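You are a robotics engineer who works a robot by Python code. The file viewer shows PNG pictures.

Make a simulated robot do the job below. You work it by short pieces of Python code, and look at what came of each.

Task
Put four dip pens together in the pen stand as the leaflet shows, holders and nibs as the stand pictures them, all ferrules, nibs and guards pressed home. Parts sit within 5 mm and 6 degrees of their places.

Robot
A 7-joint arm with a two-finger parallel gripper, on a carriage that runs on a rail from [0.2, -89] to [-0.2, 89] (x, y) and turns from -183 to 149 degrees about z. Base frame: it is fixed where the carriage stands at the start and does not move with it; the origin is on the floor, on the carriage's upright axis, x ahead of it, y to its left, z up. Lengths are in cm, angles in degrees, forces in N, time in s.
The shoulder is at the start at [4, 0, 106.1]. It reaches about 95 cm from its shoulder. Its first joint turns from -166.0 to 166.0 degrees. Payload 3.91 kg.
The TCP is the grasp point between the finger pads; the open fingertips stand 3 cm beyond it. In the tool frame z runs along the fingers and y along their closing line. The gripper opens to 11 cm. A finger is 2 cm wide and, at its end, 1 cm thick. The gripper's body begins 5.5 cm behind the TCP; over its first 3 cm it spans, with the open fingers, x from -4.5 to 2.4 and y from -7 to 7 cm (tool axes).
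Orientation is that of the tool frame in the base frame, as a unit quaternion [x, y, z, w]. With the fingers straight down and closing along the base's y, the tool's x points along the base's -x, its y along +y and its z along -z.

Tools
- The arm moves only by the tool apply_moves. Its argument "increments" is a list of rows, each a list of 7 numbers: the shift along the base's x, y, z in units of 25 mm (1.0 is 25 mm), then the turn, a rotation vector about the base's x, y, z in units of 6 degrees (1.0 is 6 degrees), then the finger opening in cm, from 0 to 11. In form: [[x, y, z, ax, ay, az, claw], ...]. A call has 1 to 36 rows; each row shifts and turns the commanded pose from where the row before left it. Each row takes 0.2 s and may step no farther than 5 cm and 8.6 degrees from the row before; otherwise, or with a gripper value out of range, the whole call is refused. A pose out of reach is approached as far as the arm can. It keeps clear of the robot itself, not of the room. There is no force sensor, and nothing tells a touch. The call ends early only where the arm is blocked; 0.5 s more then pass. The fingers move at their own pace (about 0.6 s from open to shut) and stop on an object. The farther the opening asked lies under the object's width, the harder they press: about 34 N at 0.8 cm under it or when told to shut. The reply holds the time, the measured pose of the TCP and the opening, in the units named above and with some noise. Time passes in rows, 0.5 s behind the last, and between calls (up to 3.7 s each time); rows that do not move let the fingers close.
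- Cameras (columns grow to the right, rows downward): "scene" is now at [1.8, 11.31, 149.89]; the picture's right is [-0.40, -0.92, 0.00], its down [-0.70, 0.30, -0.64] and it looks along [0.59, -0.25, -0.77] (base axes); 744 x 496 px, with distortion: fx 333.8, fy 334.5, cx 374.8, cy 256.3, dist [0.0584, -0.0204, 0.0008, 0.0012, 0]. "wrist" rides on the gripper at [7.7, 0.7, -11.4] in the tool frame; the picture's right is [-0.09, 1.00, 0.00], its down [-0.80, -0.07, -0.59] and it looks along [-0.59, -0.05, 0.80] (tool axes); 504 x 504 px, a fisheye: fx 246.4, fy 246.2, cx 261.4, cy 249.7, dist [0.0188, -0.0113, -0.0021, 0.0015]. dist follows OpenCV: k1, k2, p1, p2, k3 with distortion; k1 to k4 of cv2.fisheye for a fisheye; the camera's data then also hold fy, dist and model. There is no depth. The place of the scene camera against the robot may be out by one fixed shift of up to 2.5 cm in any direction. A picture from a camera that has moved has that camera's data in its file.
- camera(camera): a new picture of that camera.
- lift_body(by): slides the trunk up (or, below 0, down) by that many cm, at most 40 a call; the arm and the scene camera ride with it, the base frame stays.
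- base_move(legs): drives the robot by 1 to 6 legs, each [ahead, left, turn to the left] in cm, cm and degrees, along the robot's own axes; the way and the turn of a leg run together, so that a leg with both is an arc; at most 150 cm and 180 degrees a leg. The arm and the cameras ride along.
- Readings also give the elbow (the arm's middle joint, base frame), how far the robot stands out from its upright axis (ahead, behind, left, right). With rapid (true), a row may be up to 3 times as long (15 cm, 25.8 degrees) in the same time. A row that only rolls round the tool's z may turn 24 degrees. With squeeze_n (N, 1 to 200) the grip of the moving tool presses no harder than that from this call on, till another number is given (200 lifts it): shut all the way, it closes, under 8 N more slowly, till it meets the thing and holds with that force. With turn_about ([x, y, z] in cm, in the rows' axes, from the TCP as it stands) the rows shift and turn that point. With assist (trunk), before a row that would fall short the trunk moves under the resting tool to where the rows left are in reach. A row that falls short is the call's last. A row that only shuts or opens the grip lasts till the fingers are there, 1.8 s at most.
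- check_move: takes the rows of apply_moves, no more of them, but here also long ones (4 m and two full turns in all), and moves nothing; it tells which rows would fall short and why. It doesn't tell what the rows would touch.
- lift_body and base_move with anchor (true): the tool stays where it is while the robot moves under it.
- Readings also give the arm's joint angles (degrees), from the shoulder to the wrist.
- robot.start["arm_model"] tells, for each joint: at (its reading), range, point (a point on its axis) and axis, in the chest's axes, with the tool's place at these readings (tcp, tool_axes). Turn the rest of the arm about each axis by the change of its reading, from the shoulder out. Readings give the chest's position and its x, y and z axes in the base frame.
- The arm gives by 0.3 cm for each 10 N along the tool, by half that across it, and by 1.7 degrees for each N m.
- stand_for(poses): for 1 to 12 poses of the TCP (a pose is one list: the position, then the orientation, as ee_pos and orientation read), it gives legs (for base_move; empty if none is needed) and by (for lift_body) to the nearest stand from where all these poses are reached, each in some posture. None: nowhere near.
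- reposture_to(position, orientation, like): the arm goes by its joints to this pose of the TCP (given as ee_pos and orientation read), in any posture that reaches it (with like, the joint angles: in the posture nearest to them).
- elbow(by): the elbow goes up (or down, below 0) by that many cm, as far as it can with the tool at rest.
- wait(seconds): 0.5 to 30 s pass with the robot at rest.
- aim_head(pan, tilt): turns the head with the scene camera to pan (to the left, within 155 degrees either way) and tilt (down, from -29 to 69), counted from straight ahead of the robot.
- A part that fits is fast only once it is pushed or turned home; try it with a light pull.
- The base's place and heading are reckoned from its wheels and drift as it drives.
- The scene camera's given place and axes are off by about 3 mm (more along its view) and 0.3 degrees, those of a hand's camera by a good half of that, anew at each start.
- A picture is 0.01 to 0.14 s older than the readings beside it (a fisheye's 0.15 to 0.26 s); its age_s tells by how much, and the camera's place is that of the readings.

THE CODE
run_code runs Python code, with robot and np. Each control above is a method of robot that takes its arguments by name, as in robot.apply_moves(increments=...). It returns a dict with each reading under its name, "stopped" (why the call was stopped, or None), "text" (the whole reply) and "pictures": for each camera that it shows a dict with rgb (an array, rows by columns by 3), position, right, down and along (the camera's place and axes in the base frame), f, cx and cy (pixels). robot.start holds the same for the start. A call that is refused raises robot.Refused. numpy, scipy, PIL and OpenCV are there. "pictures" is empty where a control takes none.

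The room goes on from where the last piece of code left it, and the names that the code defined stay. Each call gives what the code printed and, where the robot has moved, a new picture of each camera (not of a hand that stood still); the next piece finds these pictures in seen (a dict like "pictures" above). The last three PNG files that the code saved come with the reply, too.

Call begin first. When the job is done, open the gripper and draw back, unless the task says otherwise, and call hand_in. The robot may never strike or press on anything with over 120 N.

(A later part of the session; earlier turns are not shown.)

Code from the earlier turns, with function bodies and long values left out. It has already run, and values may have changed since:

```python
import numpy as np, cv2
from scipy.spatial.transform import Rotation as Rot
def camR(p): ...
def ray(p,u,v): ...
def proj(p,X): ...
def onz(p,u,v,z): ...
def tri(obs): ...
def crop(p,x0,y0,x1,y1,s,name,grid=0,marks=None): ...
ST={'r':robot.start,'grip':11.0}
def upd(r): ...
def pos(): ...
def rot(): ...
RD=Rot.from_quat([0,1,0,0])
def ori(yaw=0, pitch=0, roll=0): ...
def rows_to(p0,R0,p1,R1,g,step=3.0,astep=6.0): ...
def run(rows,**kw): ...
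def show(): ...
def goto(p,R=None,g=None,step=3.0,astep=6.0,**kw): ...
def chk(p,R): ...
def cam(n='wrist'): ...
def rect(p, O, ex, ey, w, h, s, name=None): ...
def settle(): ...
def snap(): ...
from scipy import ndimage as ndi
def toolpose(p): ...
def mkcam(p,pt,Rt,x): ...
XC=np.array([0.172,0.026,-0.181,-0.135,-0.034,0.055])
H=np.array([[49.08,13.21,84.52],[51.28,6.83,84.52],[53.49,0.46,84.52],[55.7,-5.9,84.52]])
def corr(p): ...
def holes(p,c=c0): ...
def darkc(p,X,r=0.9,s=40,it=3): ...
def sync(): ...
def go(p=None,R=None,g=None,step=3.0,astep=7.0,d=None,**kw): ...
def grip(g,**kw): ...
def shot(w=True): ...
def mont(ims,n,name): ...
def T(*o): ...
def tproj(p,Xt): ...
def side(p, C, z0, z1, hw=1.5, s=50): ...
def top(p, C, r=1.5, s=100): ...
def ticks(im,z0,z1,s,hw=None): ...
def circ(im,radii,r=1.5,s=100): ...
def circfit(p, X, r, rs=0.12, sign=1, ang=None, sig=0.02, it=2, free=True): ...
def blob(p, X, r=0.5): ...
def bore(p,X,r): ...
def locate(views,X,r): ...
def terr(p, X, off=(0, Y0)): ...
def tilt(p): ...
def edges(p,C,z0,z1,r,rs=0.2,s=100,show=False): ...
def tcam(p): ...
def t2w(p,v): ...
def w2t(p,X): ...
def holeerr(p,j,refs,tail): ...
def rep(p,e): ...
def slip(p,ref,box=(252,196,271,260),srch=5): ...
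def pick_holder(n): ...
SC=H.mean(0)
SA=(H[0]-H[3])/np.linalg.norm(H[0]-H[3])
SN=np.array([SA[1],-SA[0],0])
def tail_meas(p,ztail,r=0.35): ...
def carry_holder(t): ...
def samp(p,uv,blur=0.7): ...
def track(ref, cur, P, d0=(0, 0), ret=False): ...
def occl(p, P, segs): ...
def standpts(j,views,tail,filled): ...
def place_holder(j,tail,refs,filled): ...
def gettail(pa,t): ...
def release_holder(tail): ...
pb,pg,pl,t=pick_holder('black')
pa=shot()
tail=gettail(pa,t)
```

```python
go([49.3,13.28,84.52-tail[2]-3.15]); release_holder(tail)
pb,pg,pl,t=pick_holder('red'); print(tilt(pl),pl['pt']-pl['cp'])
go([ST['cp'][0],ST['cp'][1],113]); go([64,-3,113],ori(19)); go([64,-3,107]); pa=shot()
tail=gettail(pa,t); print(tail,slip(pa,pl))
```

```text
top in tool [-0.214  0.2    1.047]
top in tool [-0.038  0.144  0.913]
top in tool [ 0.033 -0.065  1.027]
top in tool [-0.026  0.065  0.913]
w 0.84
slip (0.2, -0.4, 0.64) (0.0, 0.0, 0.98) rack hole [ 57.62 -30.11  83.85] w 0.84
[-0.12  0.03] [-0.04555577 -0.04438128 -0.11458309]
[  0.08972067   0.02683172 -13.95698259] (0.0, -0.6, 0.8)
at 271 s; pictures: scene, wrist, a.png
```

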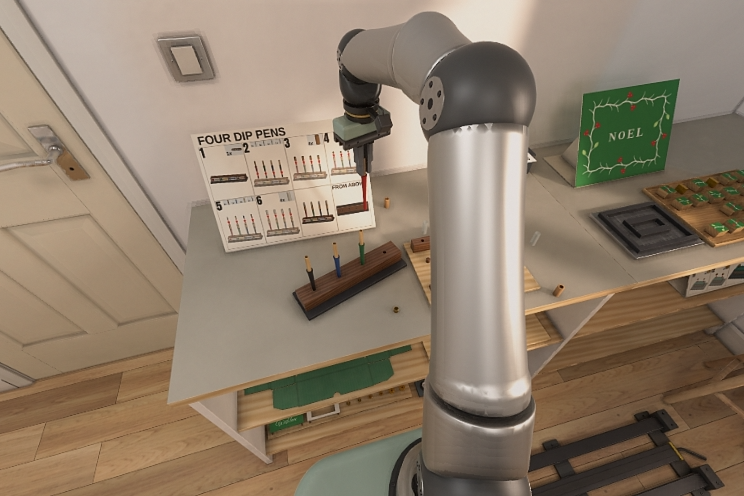

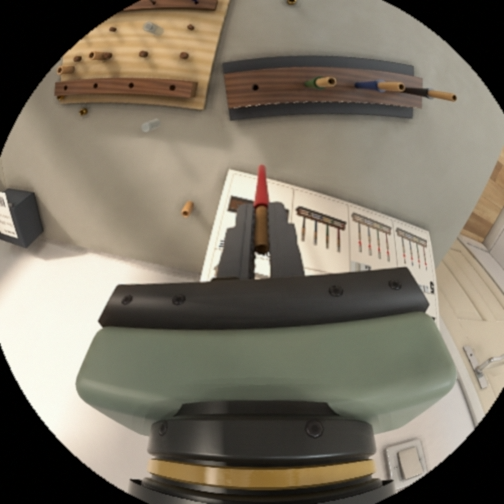

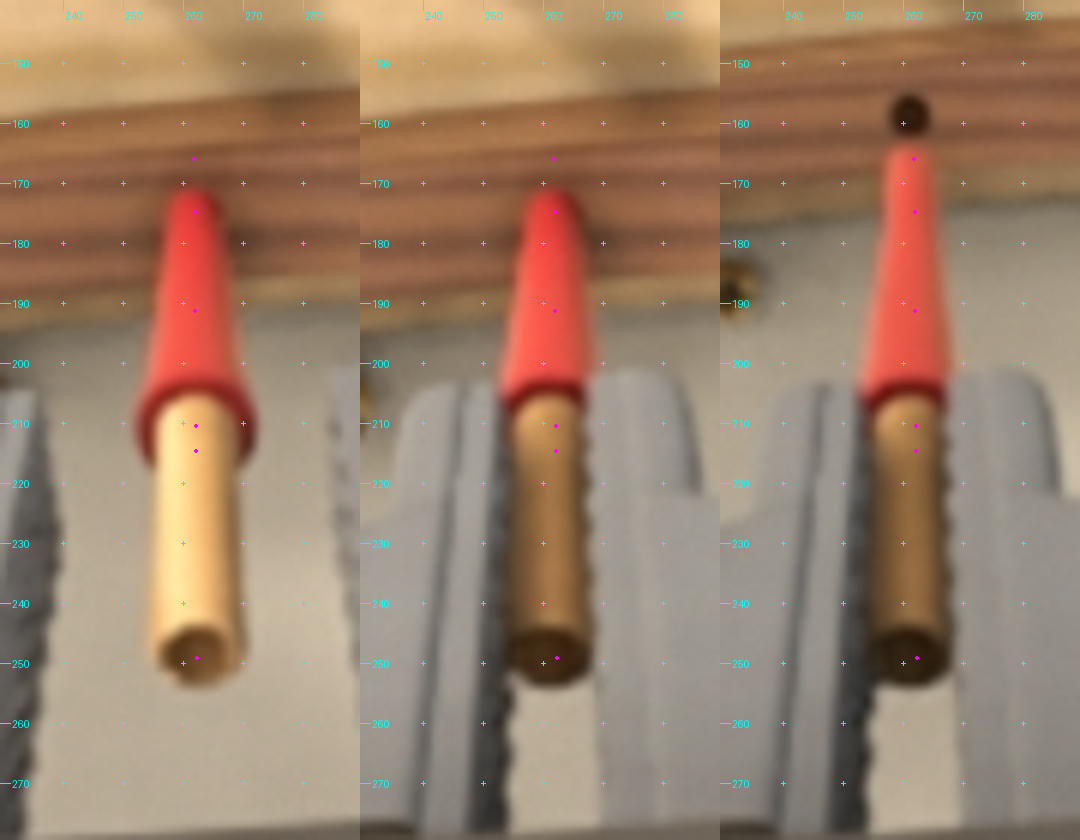

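```python
def place_holder(j,tail,refs,filled):
    z0=84.52-tail[2]; off=ori(19).apply(RD.inv().apply([tail[0],tail[1],0]))
    go([H[j][0]+0.03-off[0],H[j][1]-off[1],ST['cp'][2]],ori(19)); go(d=[0,0,z0+4-ST['cp'][2]],step=2)
    ref=shot(); Hj=bore(ref,H[j],0.4)[0]; e=Hj-t2w(ref,tail); print('hole',(Hj-H[j]).round(3)); rep(ref,e)
    def err(p):
        d,q=track(ref,p,standpts(j,[ref,p],tail,filled),ret=True); return Hj+d-t2w(p,tail)
    for gap in (2,1,0.6,0.35,0.15):
        go([ST['cp'][0]+e[0]*0.6,ST['cp'][1]+e[1]*0.6,z0+gap],step=1); p=shot(); e=err(p); rep(p,e)
    k=0
    while np.hypot(e[0],e[1])>0.05 and k<6:
        k+=1; go([ST['cp'][0]+e[0]*0.6,ST['cp'][1]+e[1]*0.6,z0+0.15+0.15*(k%2)],step=1); p=shot(); e=err(p); rep(p,e)
    pref=p
    for dep in (0.1,0.3,0.55,0.9,1.5,2.1,2.6,2.9,3.1,3.3,3.5):
        g=0.4 if dep<0.6 else 0
        go([ST['cp'][0]+e[0]*g,ST['cp'][1]+e[1]*g,z0-dep],step=1); p=shot(); e=err(p); rep(p,e); s=slip(p,pref)
        if p['pt'][2]-ST['cp'][2]>0.2 or abs(s[1])>0.9: print('contact, depth',e[2].round(2),s); break
    return p,e
tail[0]=0.05
go([60,-6,107]); p,e=place_holder(3,tail,[],[0,1,2])
```

```text
hole [ 0.153 -0.076  0.   ]
cmd [ 55.69  -5.94 102.48] pt-cmd [-0.06 -0.11 -0.12] err [ 0.197  0.044 -3.88 ] tilt [-0.06 -0.03]
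cmd [ 55.81  -5.92 100.48] pt-cmd [ 0.02 -0.08 -0.07] err [-0.033  0.035 -1.925] tilt [-0.09 -0.07]
cmd [55.79 -5.89 99.48] pt-cmd [ 0.05 -0.02 -0.05] err [-0.085 -0.058 -0.949] tilt [-0.15 -0.04]
cmd [55.74 -5.93 99.08] pt-cmd [ 0.07 -0.08 -0.08] err [-0.068  0.05  -0.519] tilt [-0.15 -0.08]
cmd [55.7  -5.9  98.83] pt-cmd [ 0.03 -0.05 -0.03] err [ 0.041  0.02  -0.321] tilt [-0.09 -0.11]
cmd [55.72 -5.89 98.63] pt-cmd [ 0.04 -0.1  -0.1 ] err [-0.003  0.028 -0.048] tilt [-0.16 -0.13]
cmd [55.72 -5.88 98.38] pt-cmd [ 0.   -0.05 -0.1 ] err [0.02  0.031 0.203] tilt [-0.22  0.03]
cmd [55.73 -5.86 98.18] pt-cmd [ 0.03 -0.1  -0.03] err [0.027 0.028 0.333] tilt [-0.11 -0.13]
cmd [55.74 -5.85 97.93] pt-cmd [ 0.02 -0.09 -0.03] err [ 0.023 -0.017  0.579] tilt [-0.17 -0.15]
cmd [55.74 -5.85 97.58] pt-cmd [-0.03 -0.08 -0.06] err [ 0.022 -0.019  0.963] tilt [-0.12 -0.06]
cmd [55.74 -5.85 96.98] pt-cmd [ 0.01 -0.03 -0.04] err [ 0.021 -0.02   1.542] tilt [-0.09 -0.04]
contact, depth 1.54 (-0.2, 1.0, 0.97)
at 285 s; pictures: scene, wrist
```

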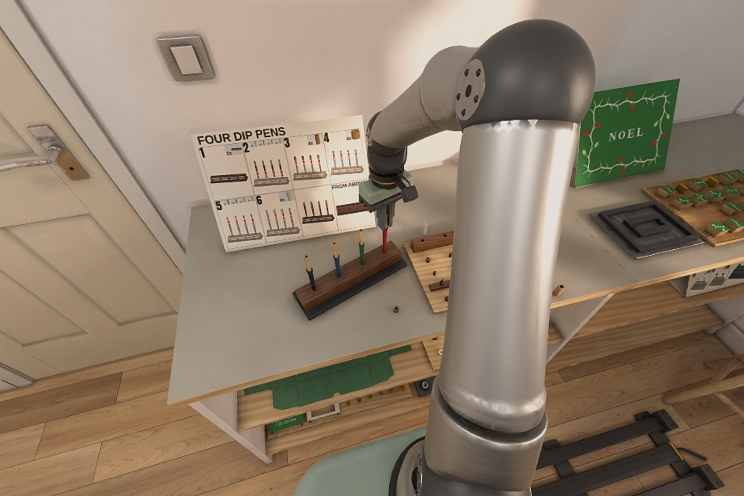

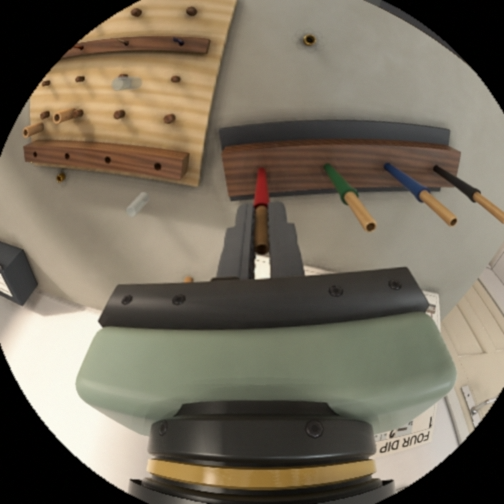

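```python
pref=p; z0=84.52-tail[2]
for dep in (2.1,2.6,2.9,3.1,3.3,3.5,3.7):
    go([ST['cp'][0],ST['cp'][1],z0-dep],step=1); p=shot(); s=slip(p,pref); print(dep,(p['pt']-ST['cp']).round(2),s)
    if p['pt'][2]-ST['cp'][2]>0.17 or abs(s[1])>0.9: break
print(z0-p['pt'][2])
mont([crop(q,230,140,290,280,6,None,grid=10) for q in (pa,pref,p)],3,'a.png')
```

```text
2.1 [ 0.02 -0.12 -0.07] (-0.2, 0.4, 0.95)
2.6 [-0.   -0.07 -0.1 ] (0.2, -0.2, 0.91)
2.9 [-0.04 -0.07 -0.17] (0.2, -0.4, 0.92)
3.1 [-0.03 -0.06 -0.06] (0.2, -0.4, 0.92)
3.3 [-0.03 -0.06  0.07] (0.2, -0.4, 0.92)
3.5 [-0.04 -0.09  0.3 ] (0.2, -0.4, 0.92)
3.19536578531914
at 291 s; pictures: scene, wrist, a.png
```

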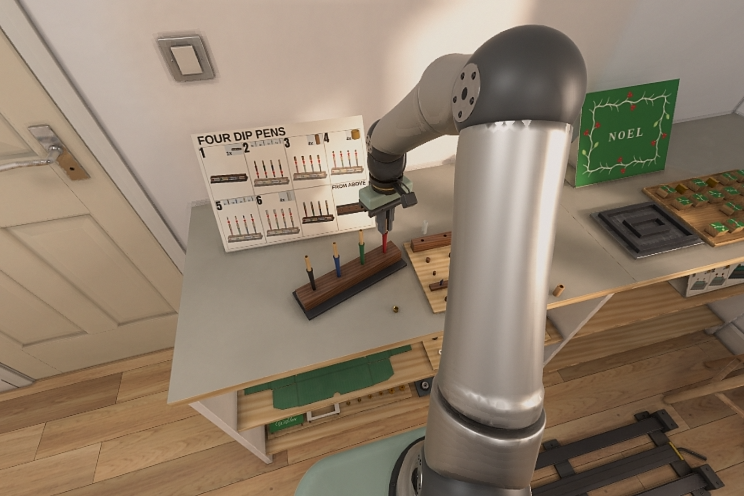

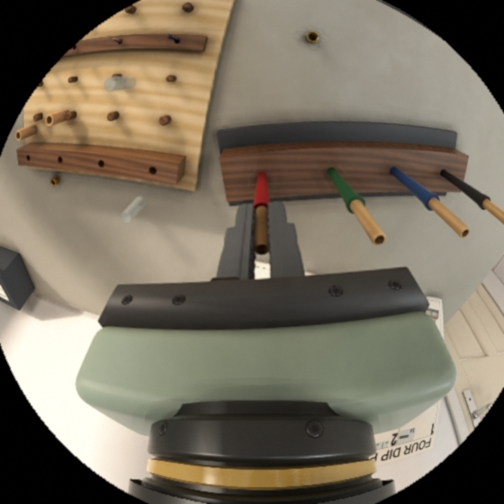

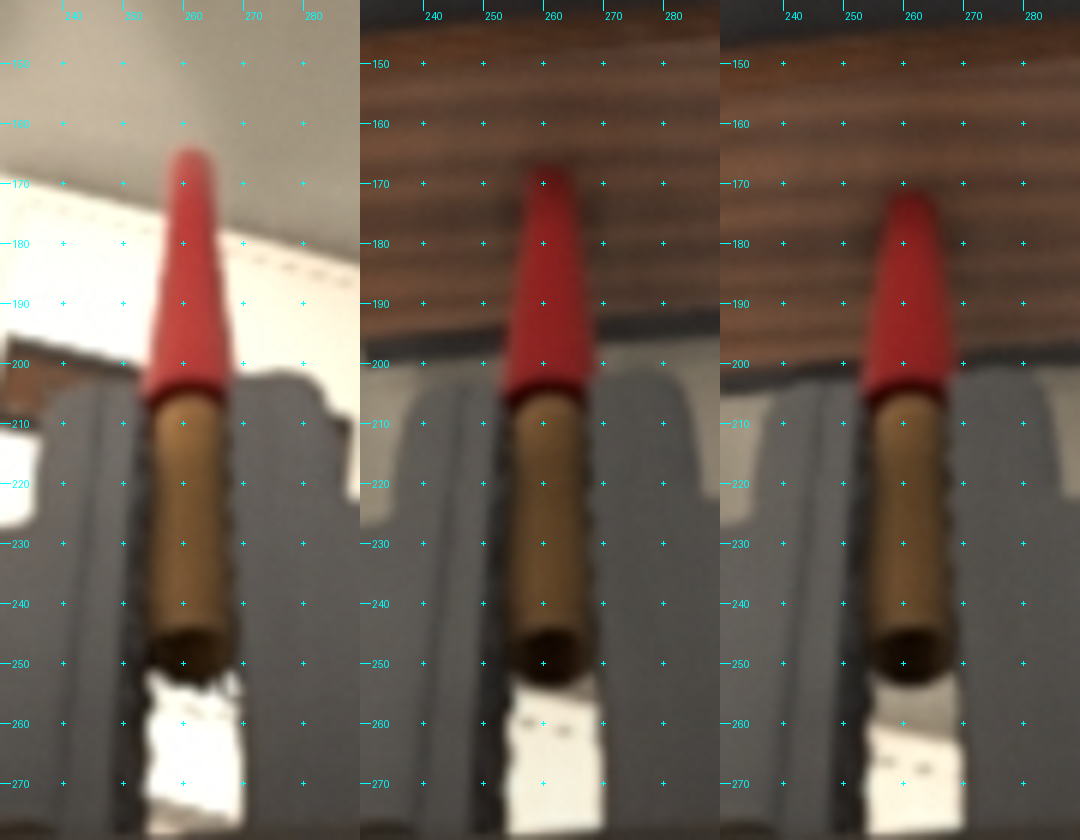

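```python
release_holder(tail); grip(5)
V=[]
for j in (3,2,1,0):
    go([H[j][0],H[j][1],102],ori(19)); V.append(shot())
go([H[0][0],H[0][1],102],ori(-71)); V.append(shot())
for j in (1,2,3):
    go([H[j][0],H[j][1],102]); V.append(shot())
PEN={}
for j,idx in ((3,[0,1,6,7]),(2,[0,1,2,5,6,7]),(1,[1,2,3,4,5,6]),(0,[2,3,4,5])):
    PEN[j]=locate([V[i] for i in idx],[H[j][0],H[j][1],96.25],0.28); print(j,(PEN[j]-H[j]).round(2))
mont([ticks(side(V[3-j],PEN[j],83,98,s=60)[0],83,98,60) for j in range(4)]+[ticks(side(V[4+j],PEN[j],83,98,s=60)[0],83,98,60) for j in range(4)],8,'a.png')
```

```text
loc [55.75  -5.906 96.314] [0.03, 0.027, 0.012, 0.026] r [np.float64(0.32), np.float64(0.29), np.float64(0.26), np.float64(0.28)] fit [0.01, 0.006, 0.004, 0.005]
3 [ 5.000e-02 -1.000e-02  1.179e+01]
loc [53.511  0.428 96.316] [0.049, 0.013, 0.037, 0.068, 0.032, 0.03] r [np.float64(0.3), np.float64(0.32), np.float64(0.29), np.float64(0.26), np.float64(0.28), np.float64(0.26)] fit [0.007, 0.009, 0.008, 0.007, 0.007, 0.005]
2 [ 0.02 -0.03 11.8 ]
loc [51.263  6.834 96.231] [0.032, 0.054, 0.091, 0.155, 0.061, 0.078] r [np.float64(0.29), np.float64(0.3), np.float64(0.28), np.float64(0.24), np.float64(0.27), np.float64(0.26)] fit [0.004, 0.005, 0.007, 0.009, 0.007, 0.004]
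1 [-0.02  0.   11.71]
loc [49.054 13.221 96.221] [0.078, 0.093, 0.122, 0.072] r [np.float64(0.28), np.float64(0.31), np.float64(0.27), np.float64(0.26)] fit [0.005, 0.004, 0.007, 0.005]
0 [-3.00e-02  1.00e-02  1.17e+01]
at 308 s; pictures: scene, wrist, a.png
```

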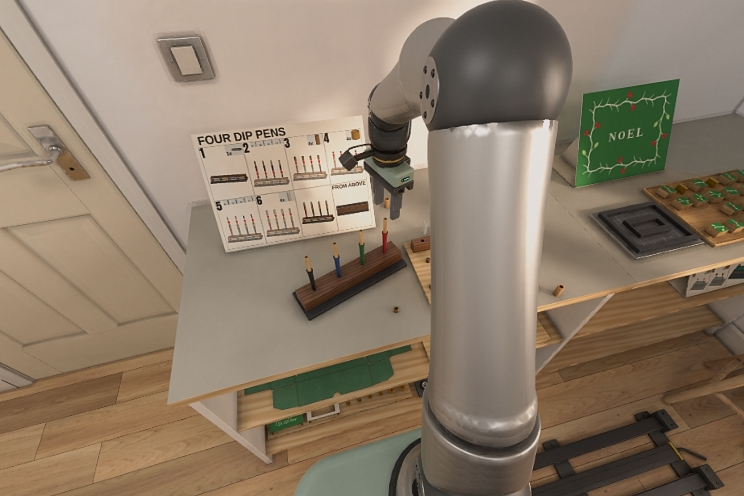

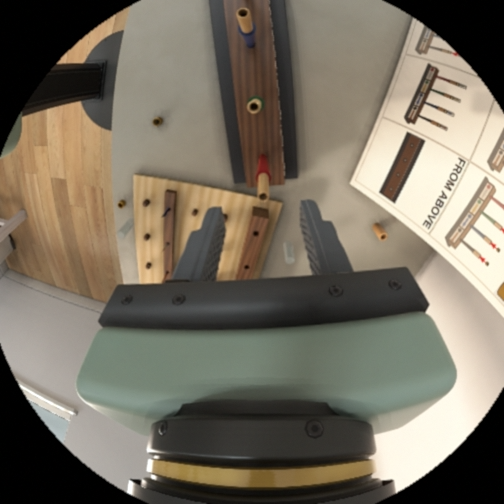

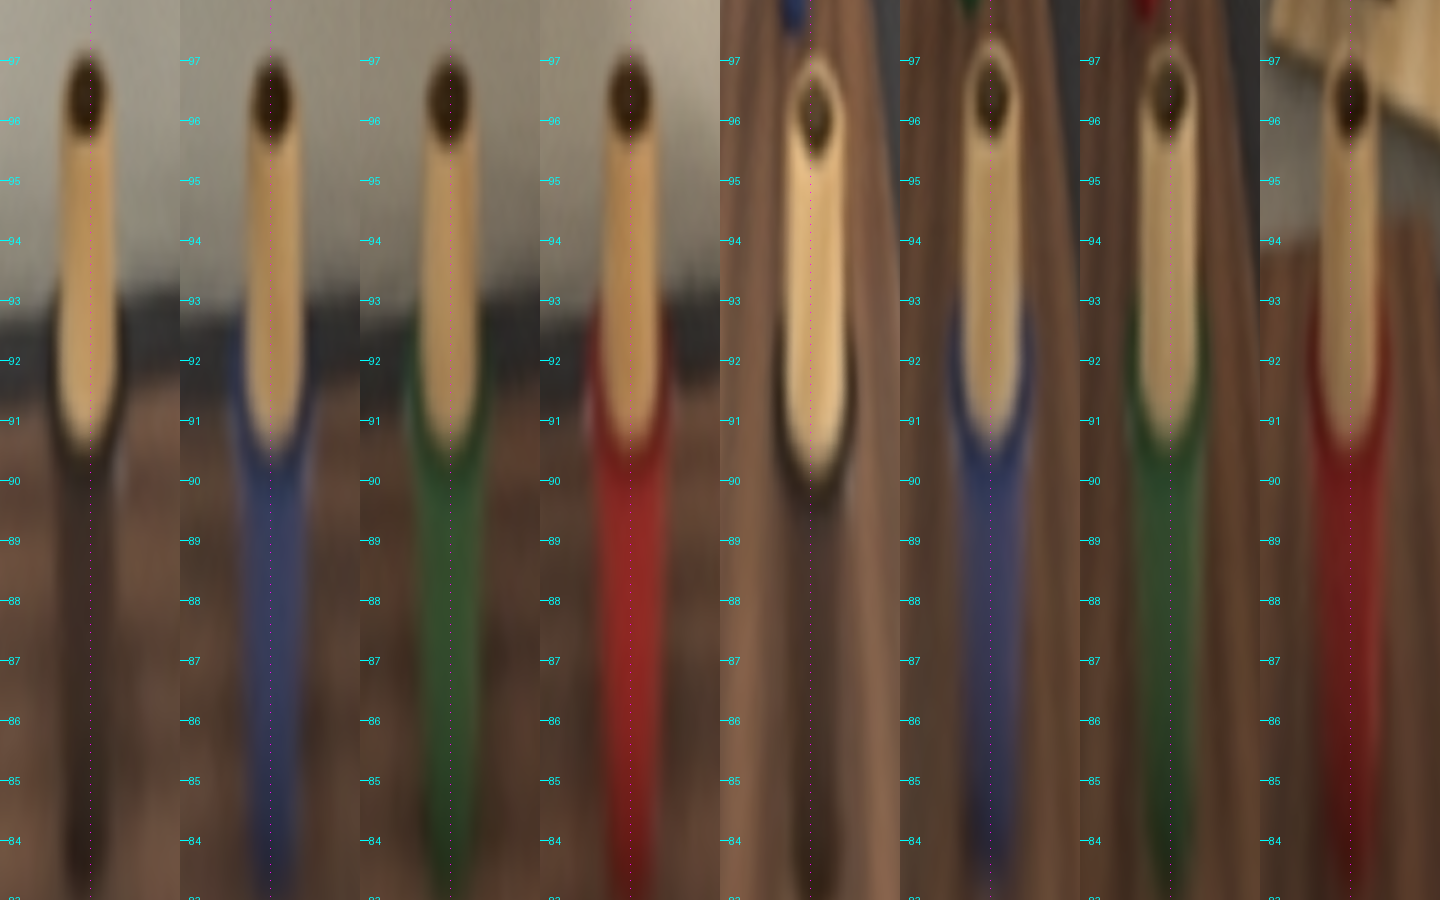

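```python
for j in range(4): PEN[j][2]=96.27
go([56,-15,102],ori(-45)); go([40,-40,94],ori(0),g=4)
def views(X,z,yaws,back=0):
    V=[]
    for y in yaws:
        o=ori(y).apply([back,0,0]); go([X[0]+o[0],X[1]+o[1],z],ori(y)); V.append(shot())
    return V
CA=np.array([35.16,-43.74,83.03])
V=views(CA,87.5,[0,-90])+views(CA,87.5,[-90,0],back=5)
CA=locate(V,CA,0.5)
mont([ticks(side(p,CA,77,86,s=100)[0],77,86,100) for p in V],4,'a.png')
mont([circ(top(p,CA),[0.5,0.8]) for p in V],4,'b.png')
for p in V: print(np.round(edges(p,CA,80.3,82.5,0.8)[:2],3))
```

```text
loc [ 35.175 -43.701  83.398] [0.06, 0.037, 0.041, 0.06] r [np.float64(0.47), np.float64(0.46), np.float64(0.45), np.float64(0.45)] fit [0.007, 0.008, 0.006, 0.009]
[0.01  0.689]
[-0.053  0.708]
[-0.071  0.713]
[0.01  0.735]
at 321 s; pictures: scene, wrist, a.png, b.png
```

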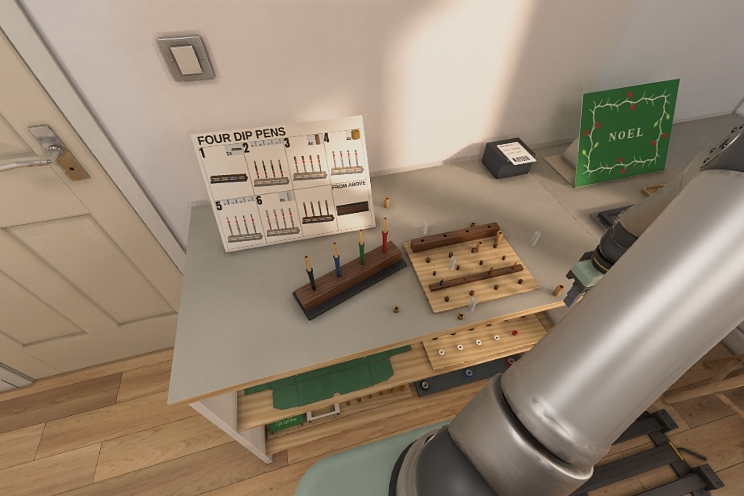

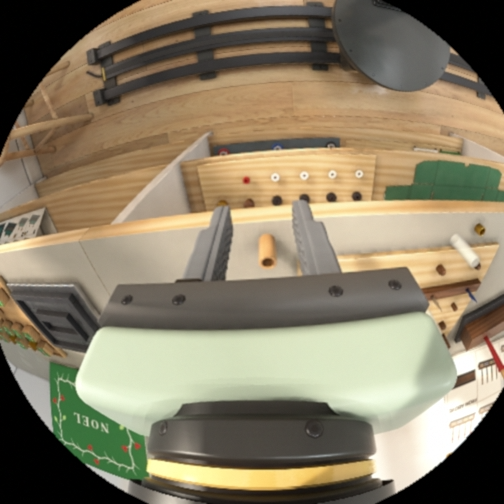

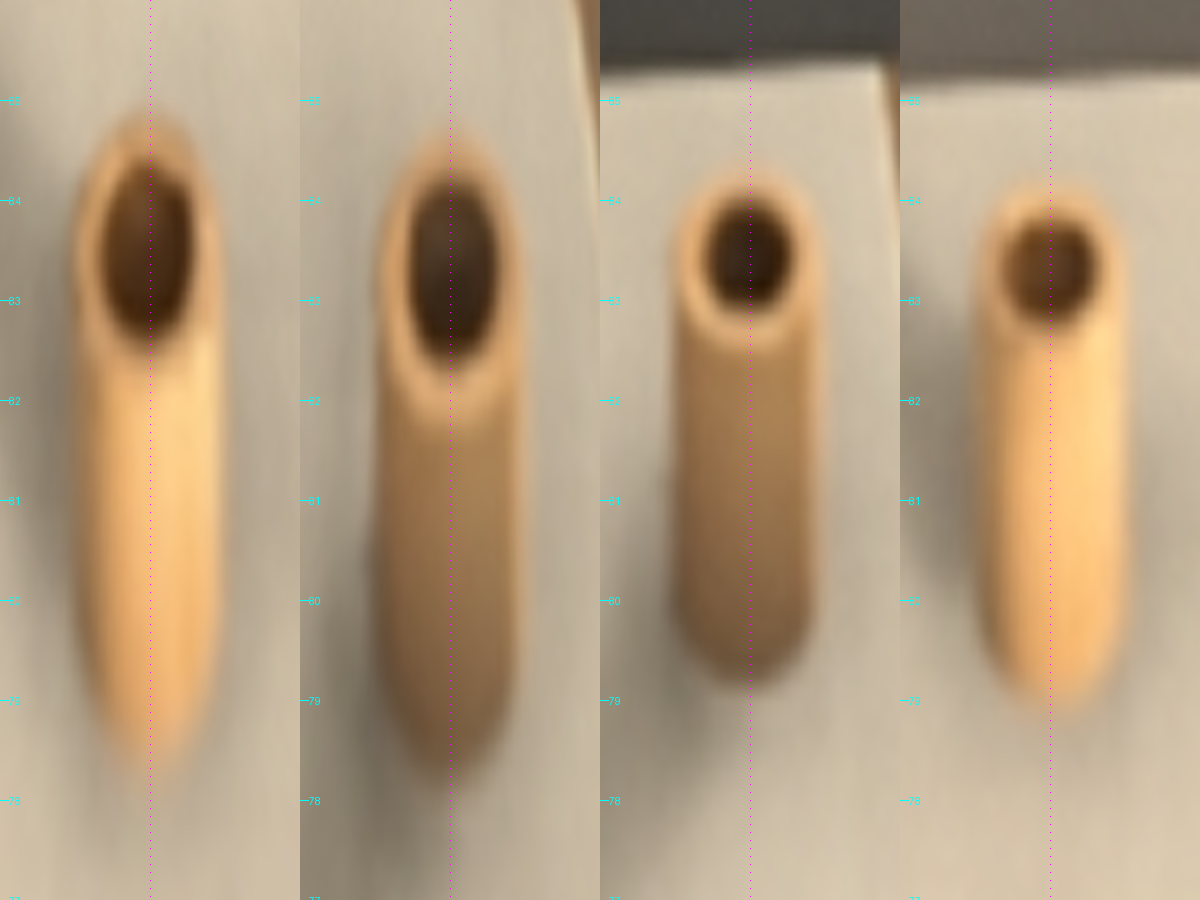

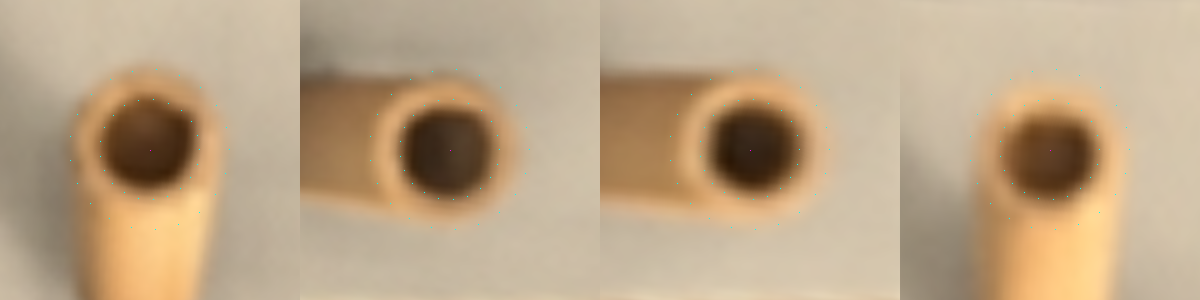

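```python
go([40,-51,88],ori(0),g=1.5); go([40,-51,83.8],step=1.5)
for z in np.arange(83.5,82.3,-0.12):
    go([40,-51,z]); p=shot(); dz=(p['ee'][2]+toolpose(p['raw'])[0][2])/2-z; print(round(z,2),round(dz,2),round(z+dz,2))
    if dz>0.17: break
go([40,-51,88])
```

```text
DEV [ 0.18 -0.08 -0.35] 0.26 None
83.5 -0.21 83.29
83.38 -0.23 83.15
83.26 -0.24 83.02
83.14 -0.09 83.05
83.02 0.03 83.05
82.9 0.15 83.05
82.78 0.27 83.05
at 332 s; pictures: scene, wrist
```

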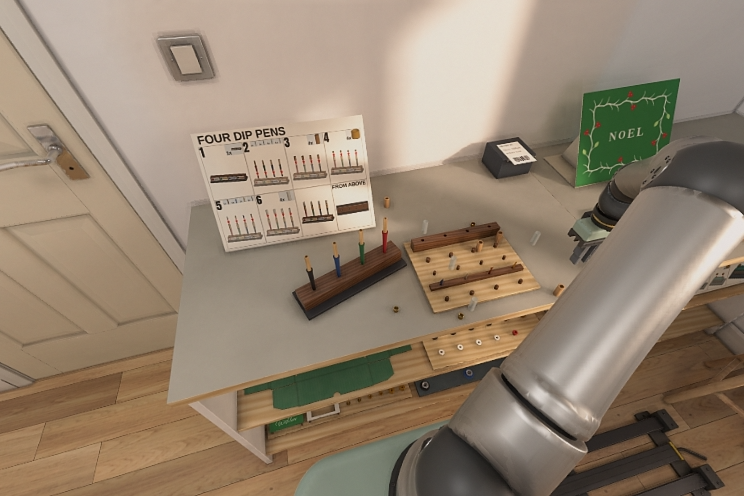

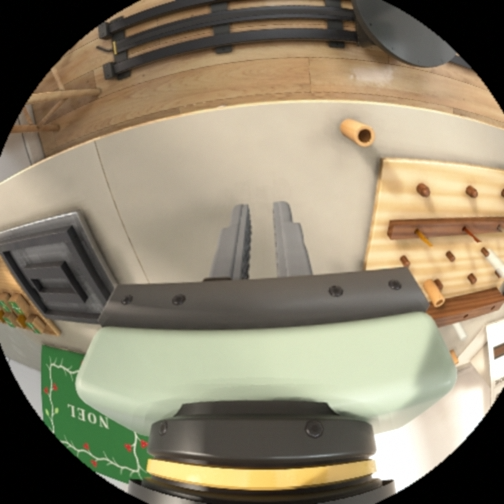

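```python
def shot(w=True):
    if w: settle()
    p=cam(); pt,Rt=toolpose(p); P=(pt+p['ee'])/2
    q=mkcam(p,P,Rt,XC); q['pt']=P; q['cp']=ST['cp'].copy(); q['cR']=ST['cR']; q['raw']=p
    return q
_go=go
def go(p=None,R=None,g=None,step=3.0,astep=7.0,d=None,quiet=0.5,**kw):
    if g is not None: ST['grip']=g
    if R is None: R=ST['cR']
    if p is None: p=ST['cp'].copy()
    p=np.array(p,float)
    if d is not None: p=p+d
    r=run(rows_to(ST['cp'],ST['cR'],p,R,ST['grip'],step,astep),**kw)
    ST['cp']=p; ST['cR']=R
    e=pos()-p; ea=(rot()*R.inv()).magnitude()*57.3
    if r.get('stopped') or np.linalg.norm(e)>quiet or ea>1.2:
        print('DEV',e.round(2),round(ea,2),r.get('stopped'))
        if r.get('stopped') or np.linalg.norm(e)>quiet+0.5 or ea>3: print(r['text']); raise RuntimeError('off course')
    return r
YC=0.025
def center_on(X,ztcp,yaw,meas,g,tolx=0.15,toly=0.06,zhover=None):
    # lower the open fingers round a part whose feature X is measured by meas(p)->3D
    R=ori(yaw)
    go([X[0],X[1],zhover if zhover else X[2]+4.2],R,g=g); p=shot(); m=meas(p); t=w2t(p,m); dz=p['pt'][2]-ST['cp'][2]
    d=t2w(p,[t[0],t[1]-YC,0])-p['pt']; go([ST['cp'][0]+d[0],ST['cp'][1]+d[1],ztcp+0.25-dz],step=1.2); dzs=[dz]
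    for k in range(6):
        p=shot(); m=meas(p); t=w2t(p,m); dzs.append(p['pt'][2]-ST['cp'][2]); print('feature in tool',t.round(3),'z',p['pt'][2].round(2),tilt(p))
        if k>0 and abs(t[1]-YC)<toly and abs(t[0])<tolx: break
        if k==5: break
        d=(t2w(p,[t[0],t[1]-YC,0])-p['pt'])*0.65
        go([ST['cp'][0]+d[0],ST['cp'][1]+d[1],ztcp-np.mean(dzs[-3:])+0.1*(k%2)])
    return p,t
def pick_cork(X,yaw,g=2.8,sq=8):
    pb,t=center_on(X,X[2]+1.0,yaw,lambda p:bore(p,X,0.47)[0],g)
    w=grip(0,squeeze_n=sq); pg=shot()
    go(d=[0,0,1],step=0.5); go(d=[0,0,4],step=1.5); pl=shot()
    tg=circfit(tcam(pg),[t[0],YC,t[2]],0.47,ang=np.r_[-50:51:5,130:231:5]); tl=circfit(tcam(pl),[t[0],YC,t[2]],0.47,ang=np.r_[-50:51:5,130:231:5])
    print('w',w,ST['r']['gripper_width'],'top: open',t.round(3),'shut',tg[0].round(3),'lifted',tl[0].round(3),round(tl[1],2))
    mont([crop(q,230,175,290,260,7,None,grid=10,marks=proj(tcam(q),[tl[0],tl[0]+[-0.73,0,-3.4]])) for q in (pb,pg,pl)],3,'a.png')
    return pb,pg,pl,tl[0]
CA[2]=83.4
pb,pg,pl,t=pick_cork(CA,0)
```

```text
feature in tool [ 0.042  0.088 -1.174] z 84.57 [-0.18  0.13]
feature in tool [ 0.033  0.086 -0.97 ] z 84.37 [-0.16  0.27]
feature in tool [ 0.015  0.089 -1.056] z 84.46 [-0.21  0.26]
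feature in tool [-0.001 -0.009 -0.963] z 84.36 [-0.19  0.19]
w 1.42 1.42 top: open [-0.001 -0.009 -0.963] shut [ 0.096 -0.027 -0.963] lifted [ 0.103 -0.013 -0.963] 0.57
at 343 s; pictures: scene, wrist, a.png
```

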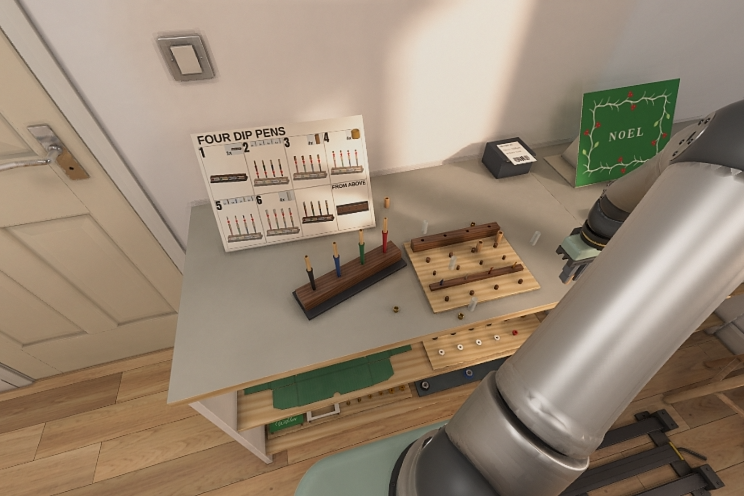

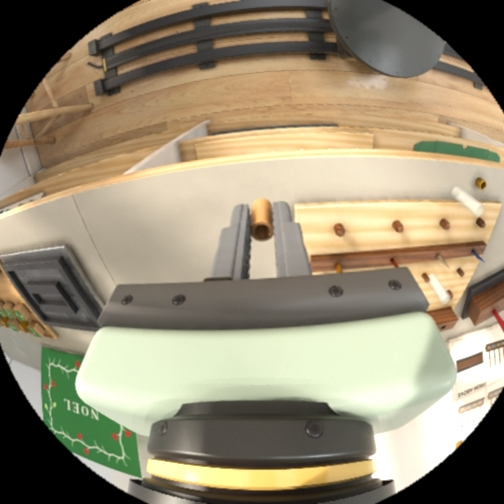

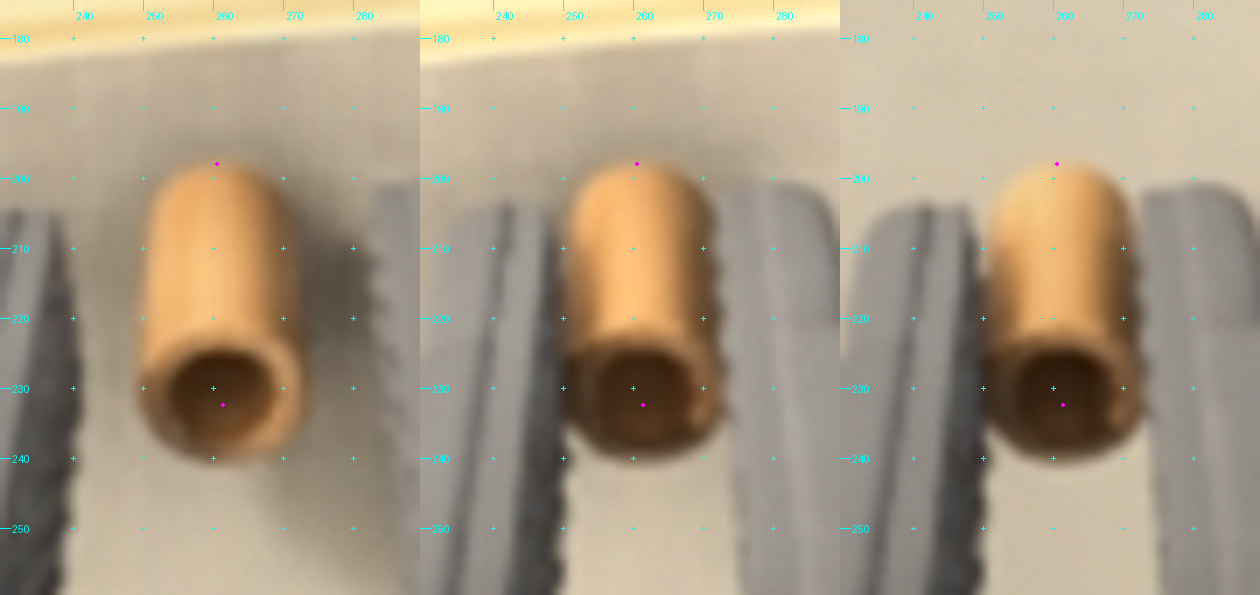

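```python
def radial(p,X,r,angs,rs=0.15,sig=0.025):
    a=np.radians(angs); U=np.stack([np.cos(a),np.sin(a),0*a],1); t=np.linspace(-rs-0.1,rs+0.1,81)
    uv=proj(p,np.array(X,float)+U[:,None,:]*(r+t)[None,:,None])
    v=np.stack([ndi.map_coordinates(p['rgb'][...,c].astype(float),[uv[...,1],uv[...,0]],order=3) for c in range(3)],-1).mean(0)
    g=np.linalg.norm(ndi.gaussian_filter1d(v,sig/(t[1]-t[0]),axis=0,order=1),axis=1); g[np.abs(t)>rs]=0
    m=g.max(); lab,_=ndi.label(g>0.6*m); w=(g-0.6*m)*(lab==lab[g.argmax()])
    return float((w*t).sum()/w.sum())
def cork_hand(p,t):
    q=tcam(p); C=np.array([t[0],0.02,t[2]]); A=np.arange(-20,21,5)
    far=radial(q,C,0.73,A); near=radial(q,C+[0,0,-3.4],0.73,A+180)
    yl=radial(q,C+[0,0,-3.4],0.73,A+125); yr=radial(q,C+[0,0,-3.4],0.73,A+235)
    print('far',round(far,3),'near',round(near,3),'yl',round(yl,3),'yr',round(yr,3))
    return np.array([t[0]+(far-near)/2,0.02+(yl-yr)/2/0.82,t[2]-3.4])
t0=np.array([0,0,-0.963])
for q in (pb,pg,pl): print(cork_hand(q,t0))
go([36,-43,106]); go([58,-15,106],ori(19)); pa=shot(); print(cork_hand(pa,t0))
BOT=np.array([0.03,0.015,-4.363])
go([PEN[3][0],PEN[3][1],106]); go([PEN[3][0],PEN[3][1],96.27+4.363+3]); ref=shot(); m=bore(ref,PEN[3],0.29); print(m,m[0]-t2w(ref,BOT))
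def penpts(X,ztop,zsh=91.75):
    P=[]
    for a in np.radians(np.arange(19+180-80,19+180+81,8)):
        u=np.array([np.cos(a),np.sin(a),0])
        for z in np.arange(zsh,ztop,0.15): P.append([X[0],X[1],z]+u*0.47)
        for r in (0.53,0.6,0.66): P.append([X[0],X[1],zsh]+u*r)
        for z in np.arange(zsh-2.5,zsh,0.15): P.append([X[0],X[1],z]+u*(0.67-(zsh-z)*0.04))
    u=np.array([-np.sin(np.radians(19)),np.cos(np.radians(19)),0])
    for s in (-1,1):
        for z in np.arange(zsh-2.5,ztop,0.15):
            r0=0.47 if z>zsh+1.2 else 0.67
            for r in (r0-0.02,r0+0.04,r0+0.1): P.append([X[0],X[1],z]+u*s*r)
    return np.array(P)
crop(ref,230,150,290,250,10,'a.png',grid=10,marks=proj(ref,penpts(m[0],93.5)[::7]));
```

```text
far 0.011 near -0.096 yl -0.087 yr -0.021
[ 0.05326899 -0.02027754 -4.363     ]
far -0.022 near -0.097 yl -0.082 yr -0.029
[ 0.03769636 -0.01260591 -4.363     ]
far -0.021 near -0.097 yl -0.088 yr -0.045
[ 0.03810308 -0.00623954 -4.363     ]
DEV [ 0.14 -0.16 -0.52] 0.2 None
far 0.005 near -0.094 yl -0.072 yr -0.044
[ 4.96519484e-02  3.17756117e-03 -4.36300000e+00]
(array([55.78143665, -6.00442735, 96.27      ]), np.float64(0.2949115902900106), 0.005312974617719023) [-0.09794361 -0.02133231 -2.65445871]
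at 350 s; pictures: scene, wrist, a.png
```

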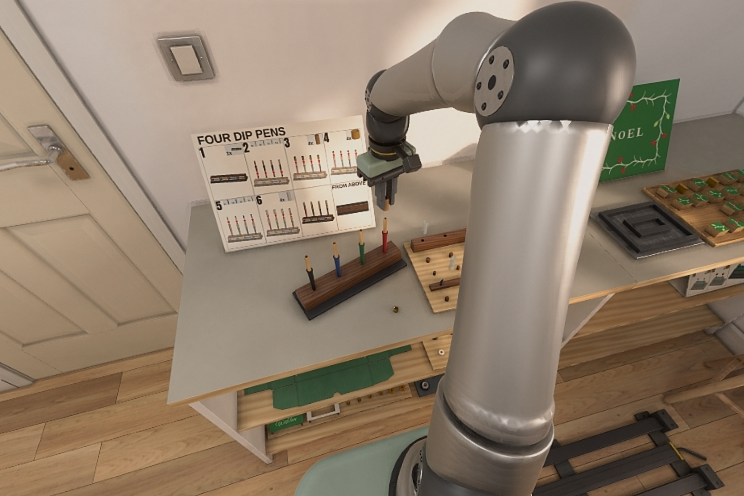

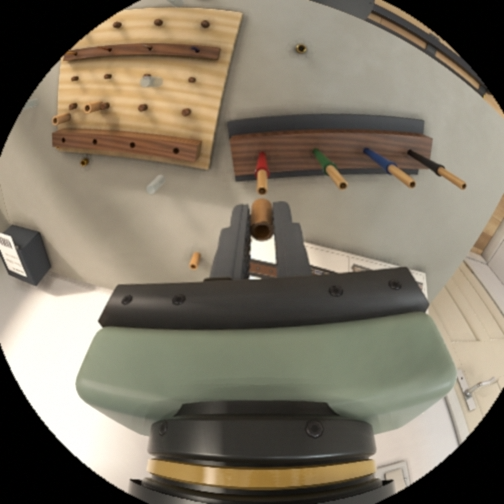

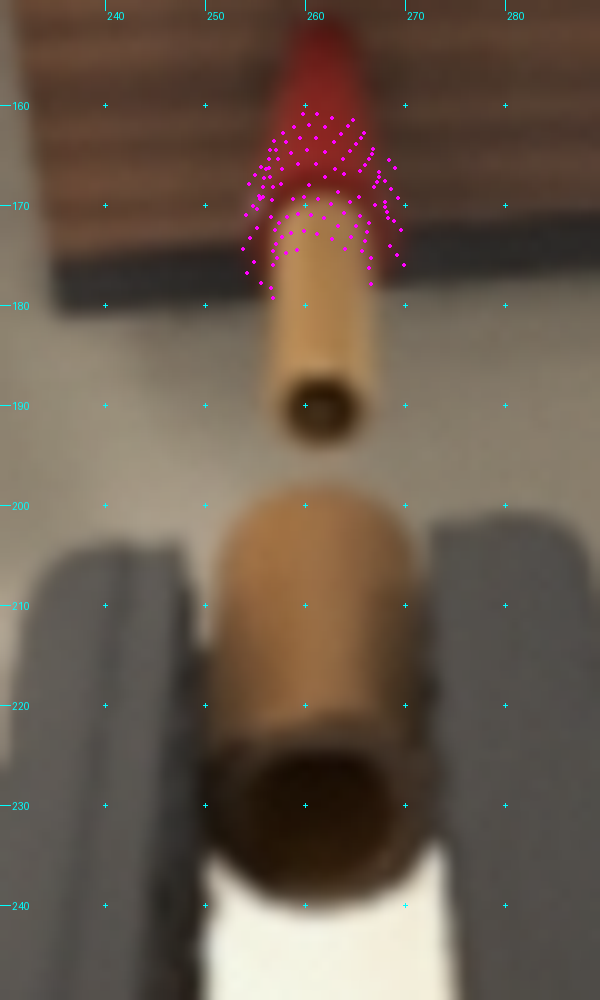

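```python
def rebase(p,k=1.0):
    ST['cp']=ST['cp']+k*(p['pt']-ST['cp'])
def descend(err,bot,ztop,gaps,deps,box,tol=0.04,lag=0.2,sl=1.0,hover=0.15,steer=0.4,e=None,retry=6):
    # bot: held part's low end in tool-up frame; ztop: target top; err(p)->3-vector
    z0=ztop-bot[2]; offs=[]
    for gap in gaps:
        o=np.mean(offs[-3:]) if offs else 0
        go([ST['cp'][0]+e[0]*0.6,ST['cp'][1]+e[1]*0.6,z0+gap-o],step=1); p=shot(); e=err(p); rep(p,e); offs.append(p['pt'][2]-ST['cp'][2])
    k=0
    while np.hypot(e[0],e[1])>tol and k<retry:
        k+=1; go([ST['cp'][0]+e[0]*0.55,ST['cp'][1]+e[1]*0.55,z0+hover+0.13*(k%2)-np.mean(offs[-4:])],step=1); p=shot(); e=err(p); rep(p,e); offs.append(p['pt'][2]-ST['cp'][2])
    o=np.mean(offs[-4:]); pref=p; ST['o']=o; ST['z0']=z0; ST['pref']=pref
    return push(err,e,deps,box,lag,sl,steer)
def push(err,e,deps,box,lag=0.2,sl=1.0,steer=0.4):
    z0,o,pref=ST['z0'],ST['o'],ST['pref']; hit=False
    for dep in deps:
        g=0.35 if dep<steer else 0
        go([ST['cp'][0]+e[0]*g,ST['cp'][1]+e[1]*g,z0-dep-o],step=0.6,quiet=1.5); p=shot(); e=err(p) if dep<steer+1 else np.zeros(3); s=slip(p,pref,box,srch=12); l=p['pt'][2]-ST['cp'][2]-o
        print('dep %.2f real %.2f lag %.2f'%(dep,z0-p['pt'][2],l),'err',e[:2].round(3),'slip',s,'xy',(p['pt']-ST['cp'])[:2].round(2),'w',ST['r']['gripper_width'])
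        if l>lag or abs(s[1])>sl: hit=True; print('contact'); break
    return p,e,hit
def pen_err(ref,m,bot,ztop=93.3):
    P=penpts(m,ztop)
    def err(p):
        d,q=track(ref,p,P,ret=True); return m+d-t2w(p,bot)
    return err
BOT=np.array([0.025,0.0,-4.363]); rebase(ref)
err=pen_err(ref,m[0],BOT)
p,e,hit=descend(err,BOT,96.27,(1.8,1.0,0.55,0.3,0.15),(0.1,0.3,0.55,0.9),(253,216,270,238),e=err(ref))
crop(p,230,160,290,250,10,'a.png',grid=10);
```

```text
cmd [ 55.81  -6.   102.43] pt-cmd [-0.04 -0.03  0.12] err [-0.044  0.049 -1.916] tilt [-0.25 -0.06]
cmd [ 55.79  -5.97 101.52] pt-cmd [-0.12 -0.04  0.16] err [ 0.1   -0.024 -1.04 ] tilt [-0.24 -0.17]
cmd [ 55.85  -5.99 101.05] pt-cmd [-0.07 -0.07  0.22] err [-0.011  0.02  -0.635] tilt [-0.33 -0.11]
cmd [ 55.84  -5.98 100.77] pt-cmd [-0.15 -0.07  0.18] err [-0.022  0.007 -0.315] tilt [-0.19 -0.11]
cmd [ 55.83  -5.97 100.6 ] pt-cmd [-0.08 -0.11  0.09] err [-0.036  0.017 -0.053] tilt [-0.2  -0.13]
dep 0.10 real 0.05 lag 0.05 err [-0.005  0.023] slip (0.0, 0.0, 1.0) xy [ 0.   -0.07] w 1.42
dep 0.30 real 0.28 lag 0.02 err [ 0.019 -0.063] slip (0.0, 0.0, 1.0) xy [-0.06  0.08] w 1.42
dep 0.55 real 0.47 lag 0.08 err [ 0.037 -0.071] slip (0.0, 0.0, 1.0) xy [-0.13  0.08] w 1.42
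dep 0.90 real 0.87 lag 0.03 err [ 0.021 -0.05 ] slip (0.0, 0.0, 1.0) xy [-0.15  0.12] w 1.42
at 359 s; pictures: scene, wrist, a.png
```

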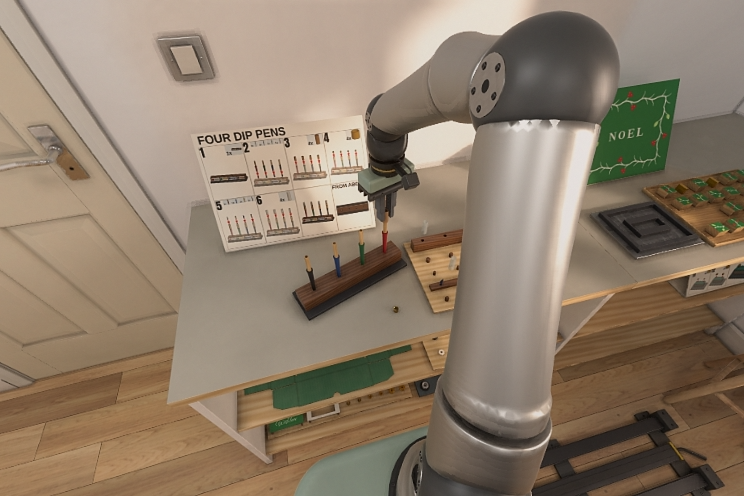

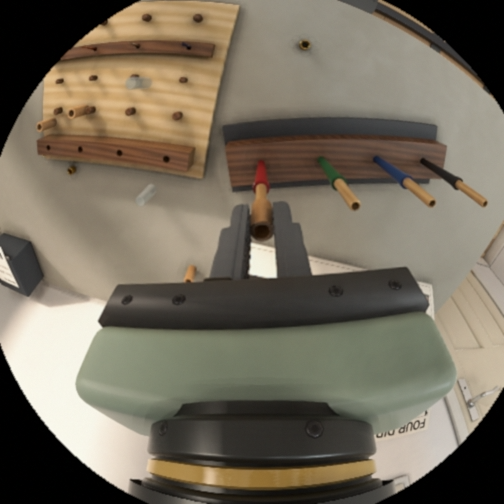

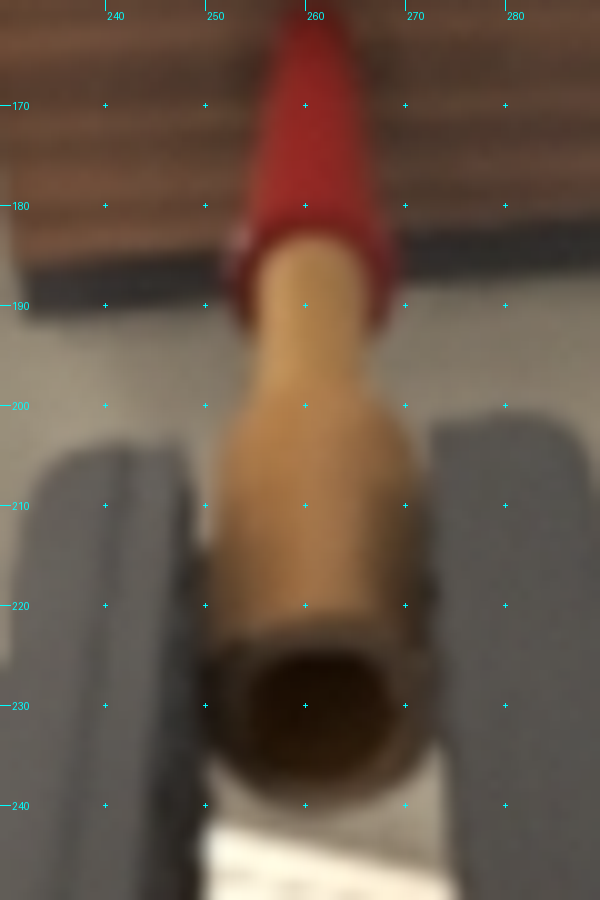

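```python
go(d=[0.01,-0.04,-0.3])
p,e,hit=push(lambda p:np.zeros(3),np.zeros(3),(1.6,2.3,3.0,3.6,4.1,4.35,4.55,4.75,4.95),(253,200,270,228),steer=-5)
crop(p,230,160,290,260,9,'a.png',grid=10);
```

```text
dep 1.60 real 1.57 lag 0.03 err [0. 0.] slip (0.0, 0.0, 1.0) xy [-0.12  0.12] w 1.42
dep 2.30 real 2.33 lag -0.03 err [0. 0.] slip (0.0, 0.2, 1.0) xy [-0.11 -0.02] w 1.42
dep 3.00 real 3.09 lag -0.09 err [0. 0.] slip (0.2, 0.6, 0.98) xy [-0.11  0.1 ] w 1.42
dep 3.60 real 3.70 lag -0.10 err [0. 0.] slip (0.2, 6.4, 0.9) xy [0.01 0.15] w 1.42
contact
at 365 s; pictures: scene, wrist, a.png
```

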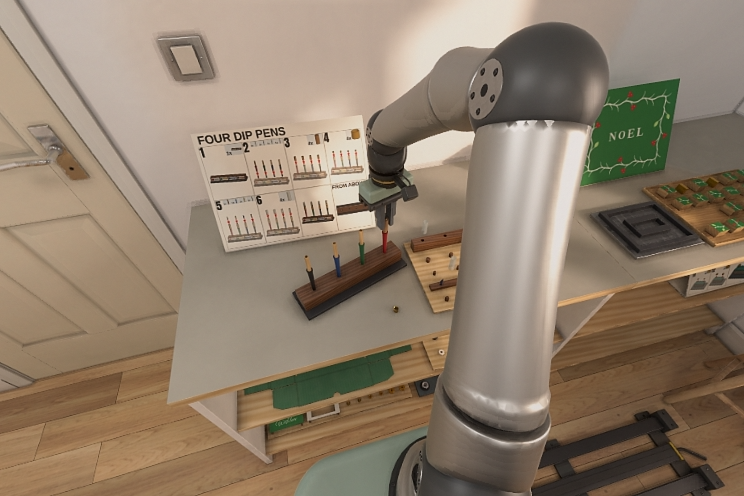

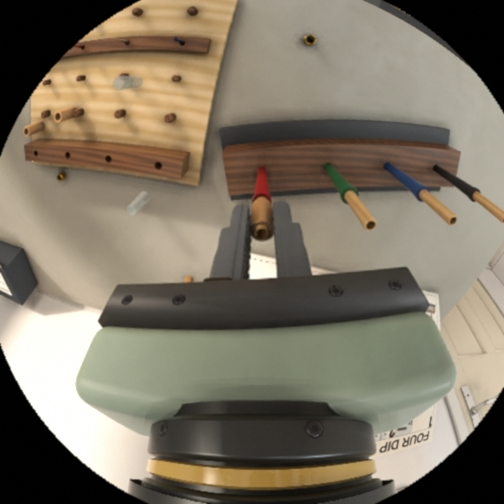

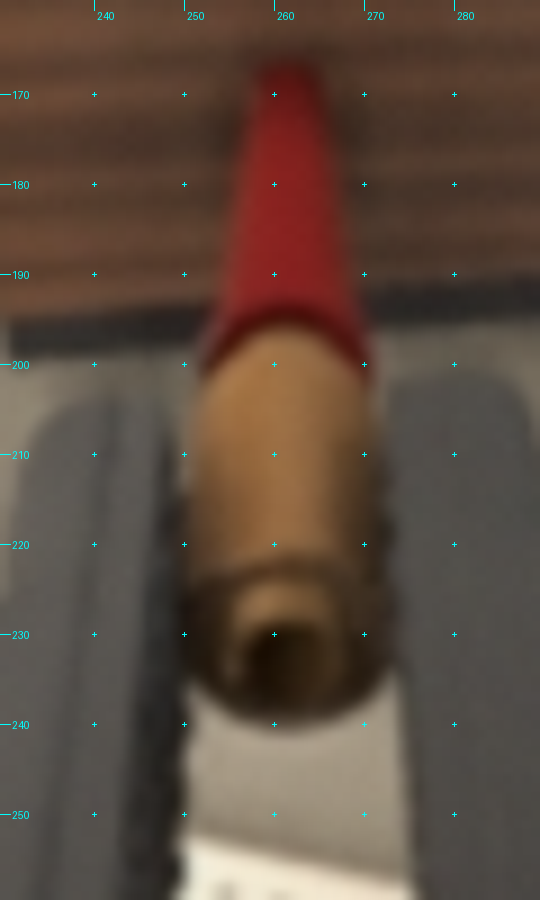

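```python
p,e,hit=push(lambda p:np.zeros(3),np.zeros(3),(4.1,4.35,4.55,4.7,4.85,5.0),(253,200,270,222),steer=-5,sl=99,lag=0.17)
crop(p,230,160,290,260,9,'a.png',grid=10);
```

```text
dep 4.10 real 4.18 lag -0.08 err [0. 0.] slip (0.0, 0.6, 0.96) xy [-0.01 -0.07] w 1.42
dep 4.35 real 4.48 lag -0.13 err [0. 0.] slip (0.4, 0.4, 0.95) xy [-0.08 -0.07] w 1.42
dep 4.55 real 4.42 lag 0.13 err [0. 0.] slip (0.4, 0.4, 0.95) xy [-0.11  0.  ] w 1.42
dep 4.70 real 4.43 lag 0.27 err [0. 0.] slip (0.4, 0.4, 0.95) xy [-0.11  0.01] w 1.42
contact
at 368 s; pictures: scene, wrist, a.png
```

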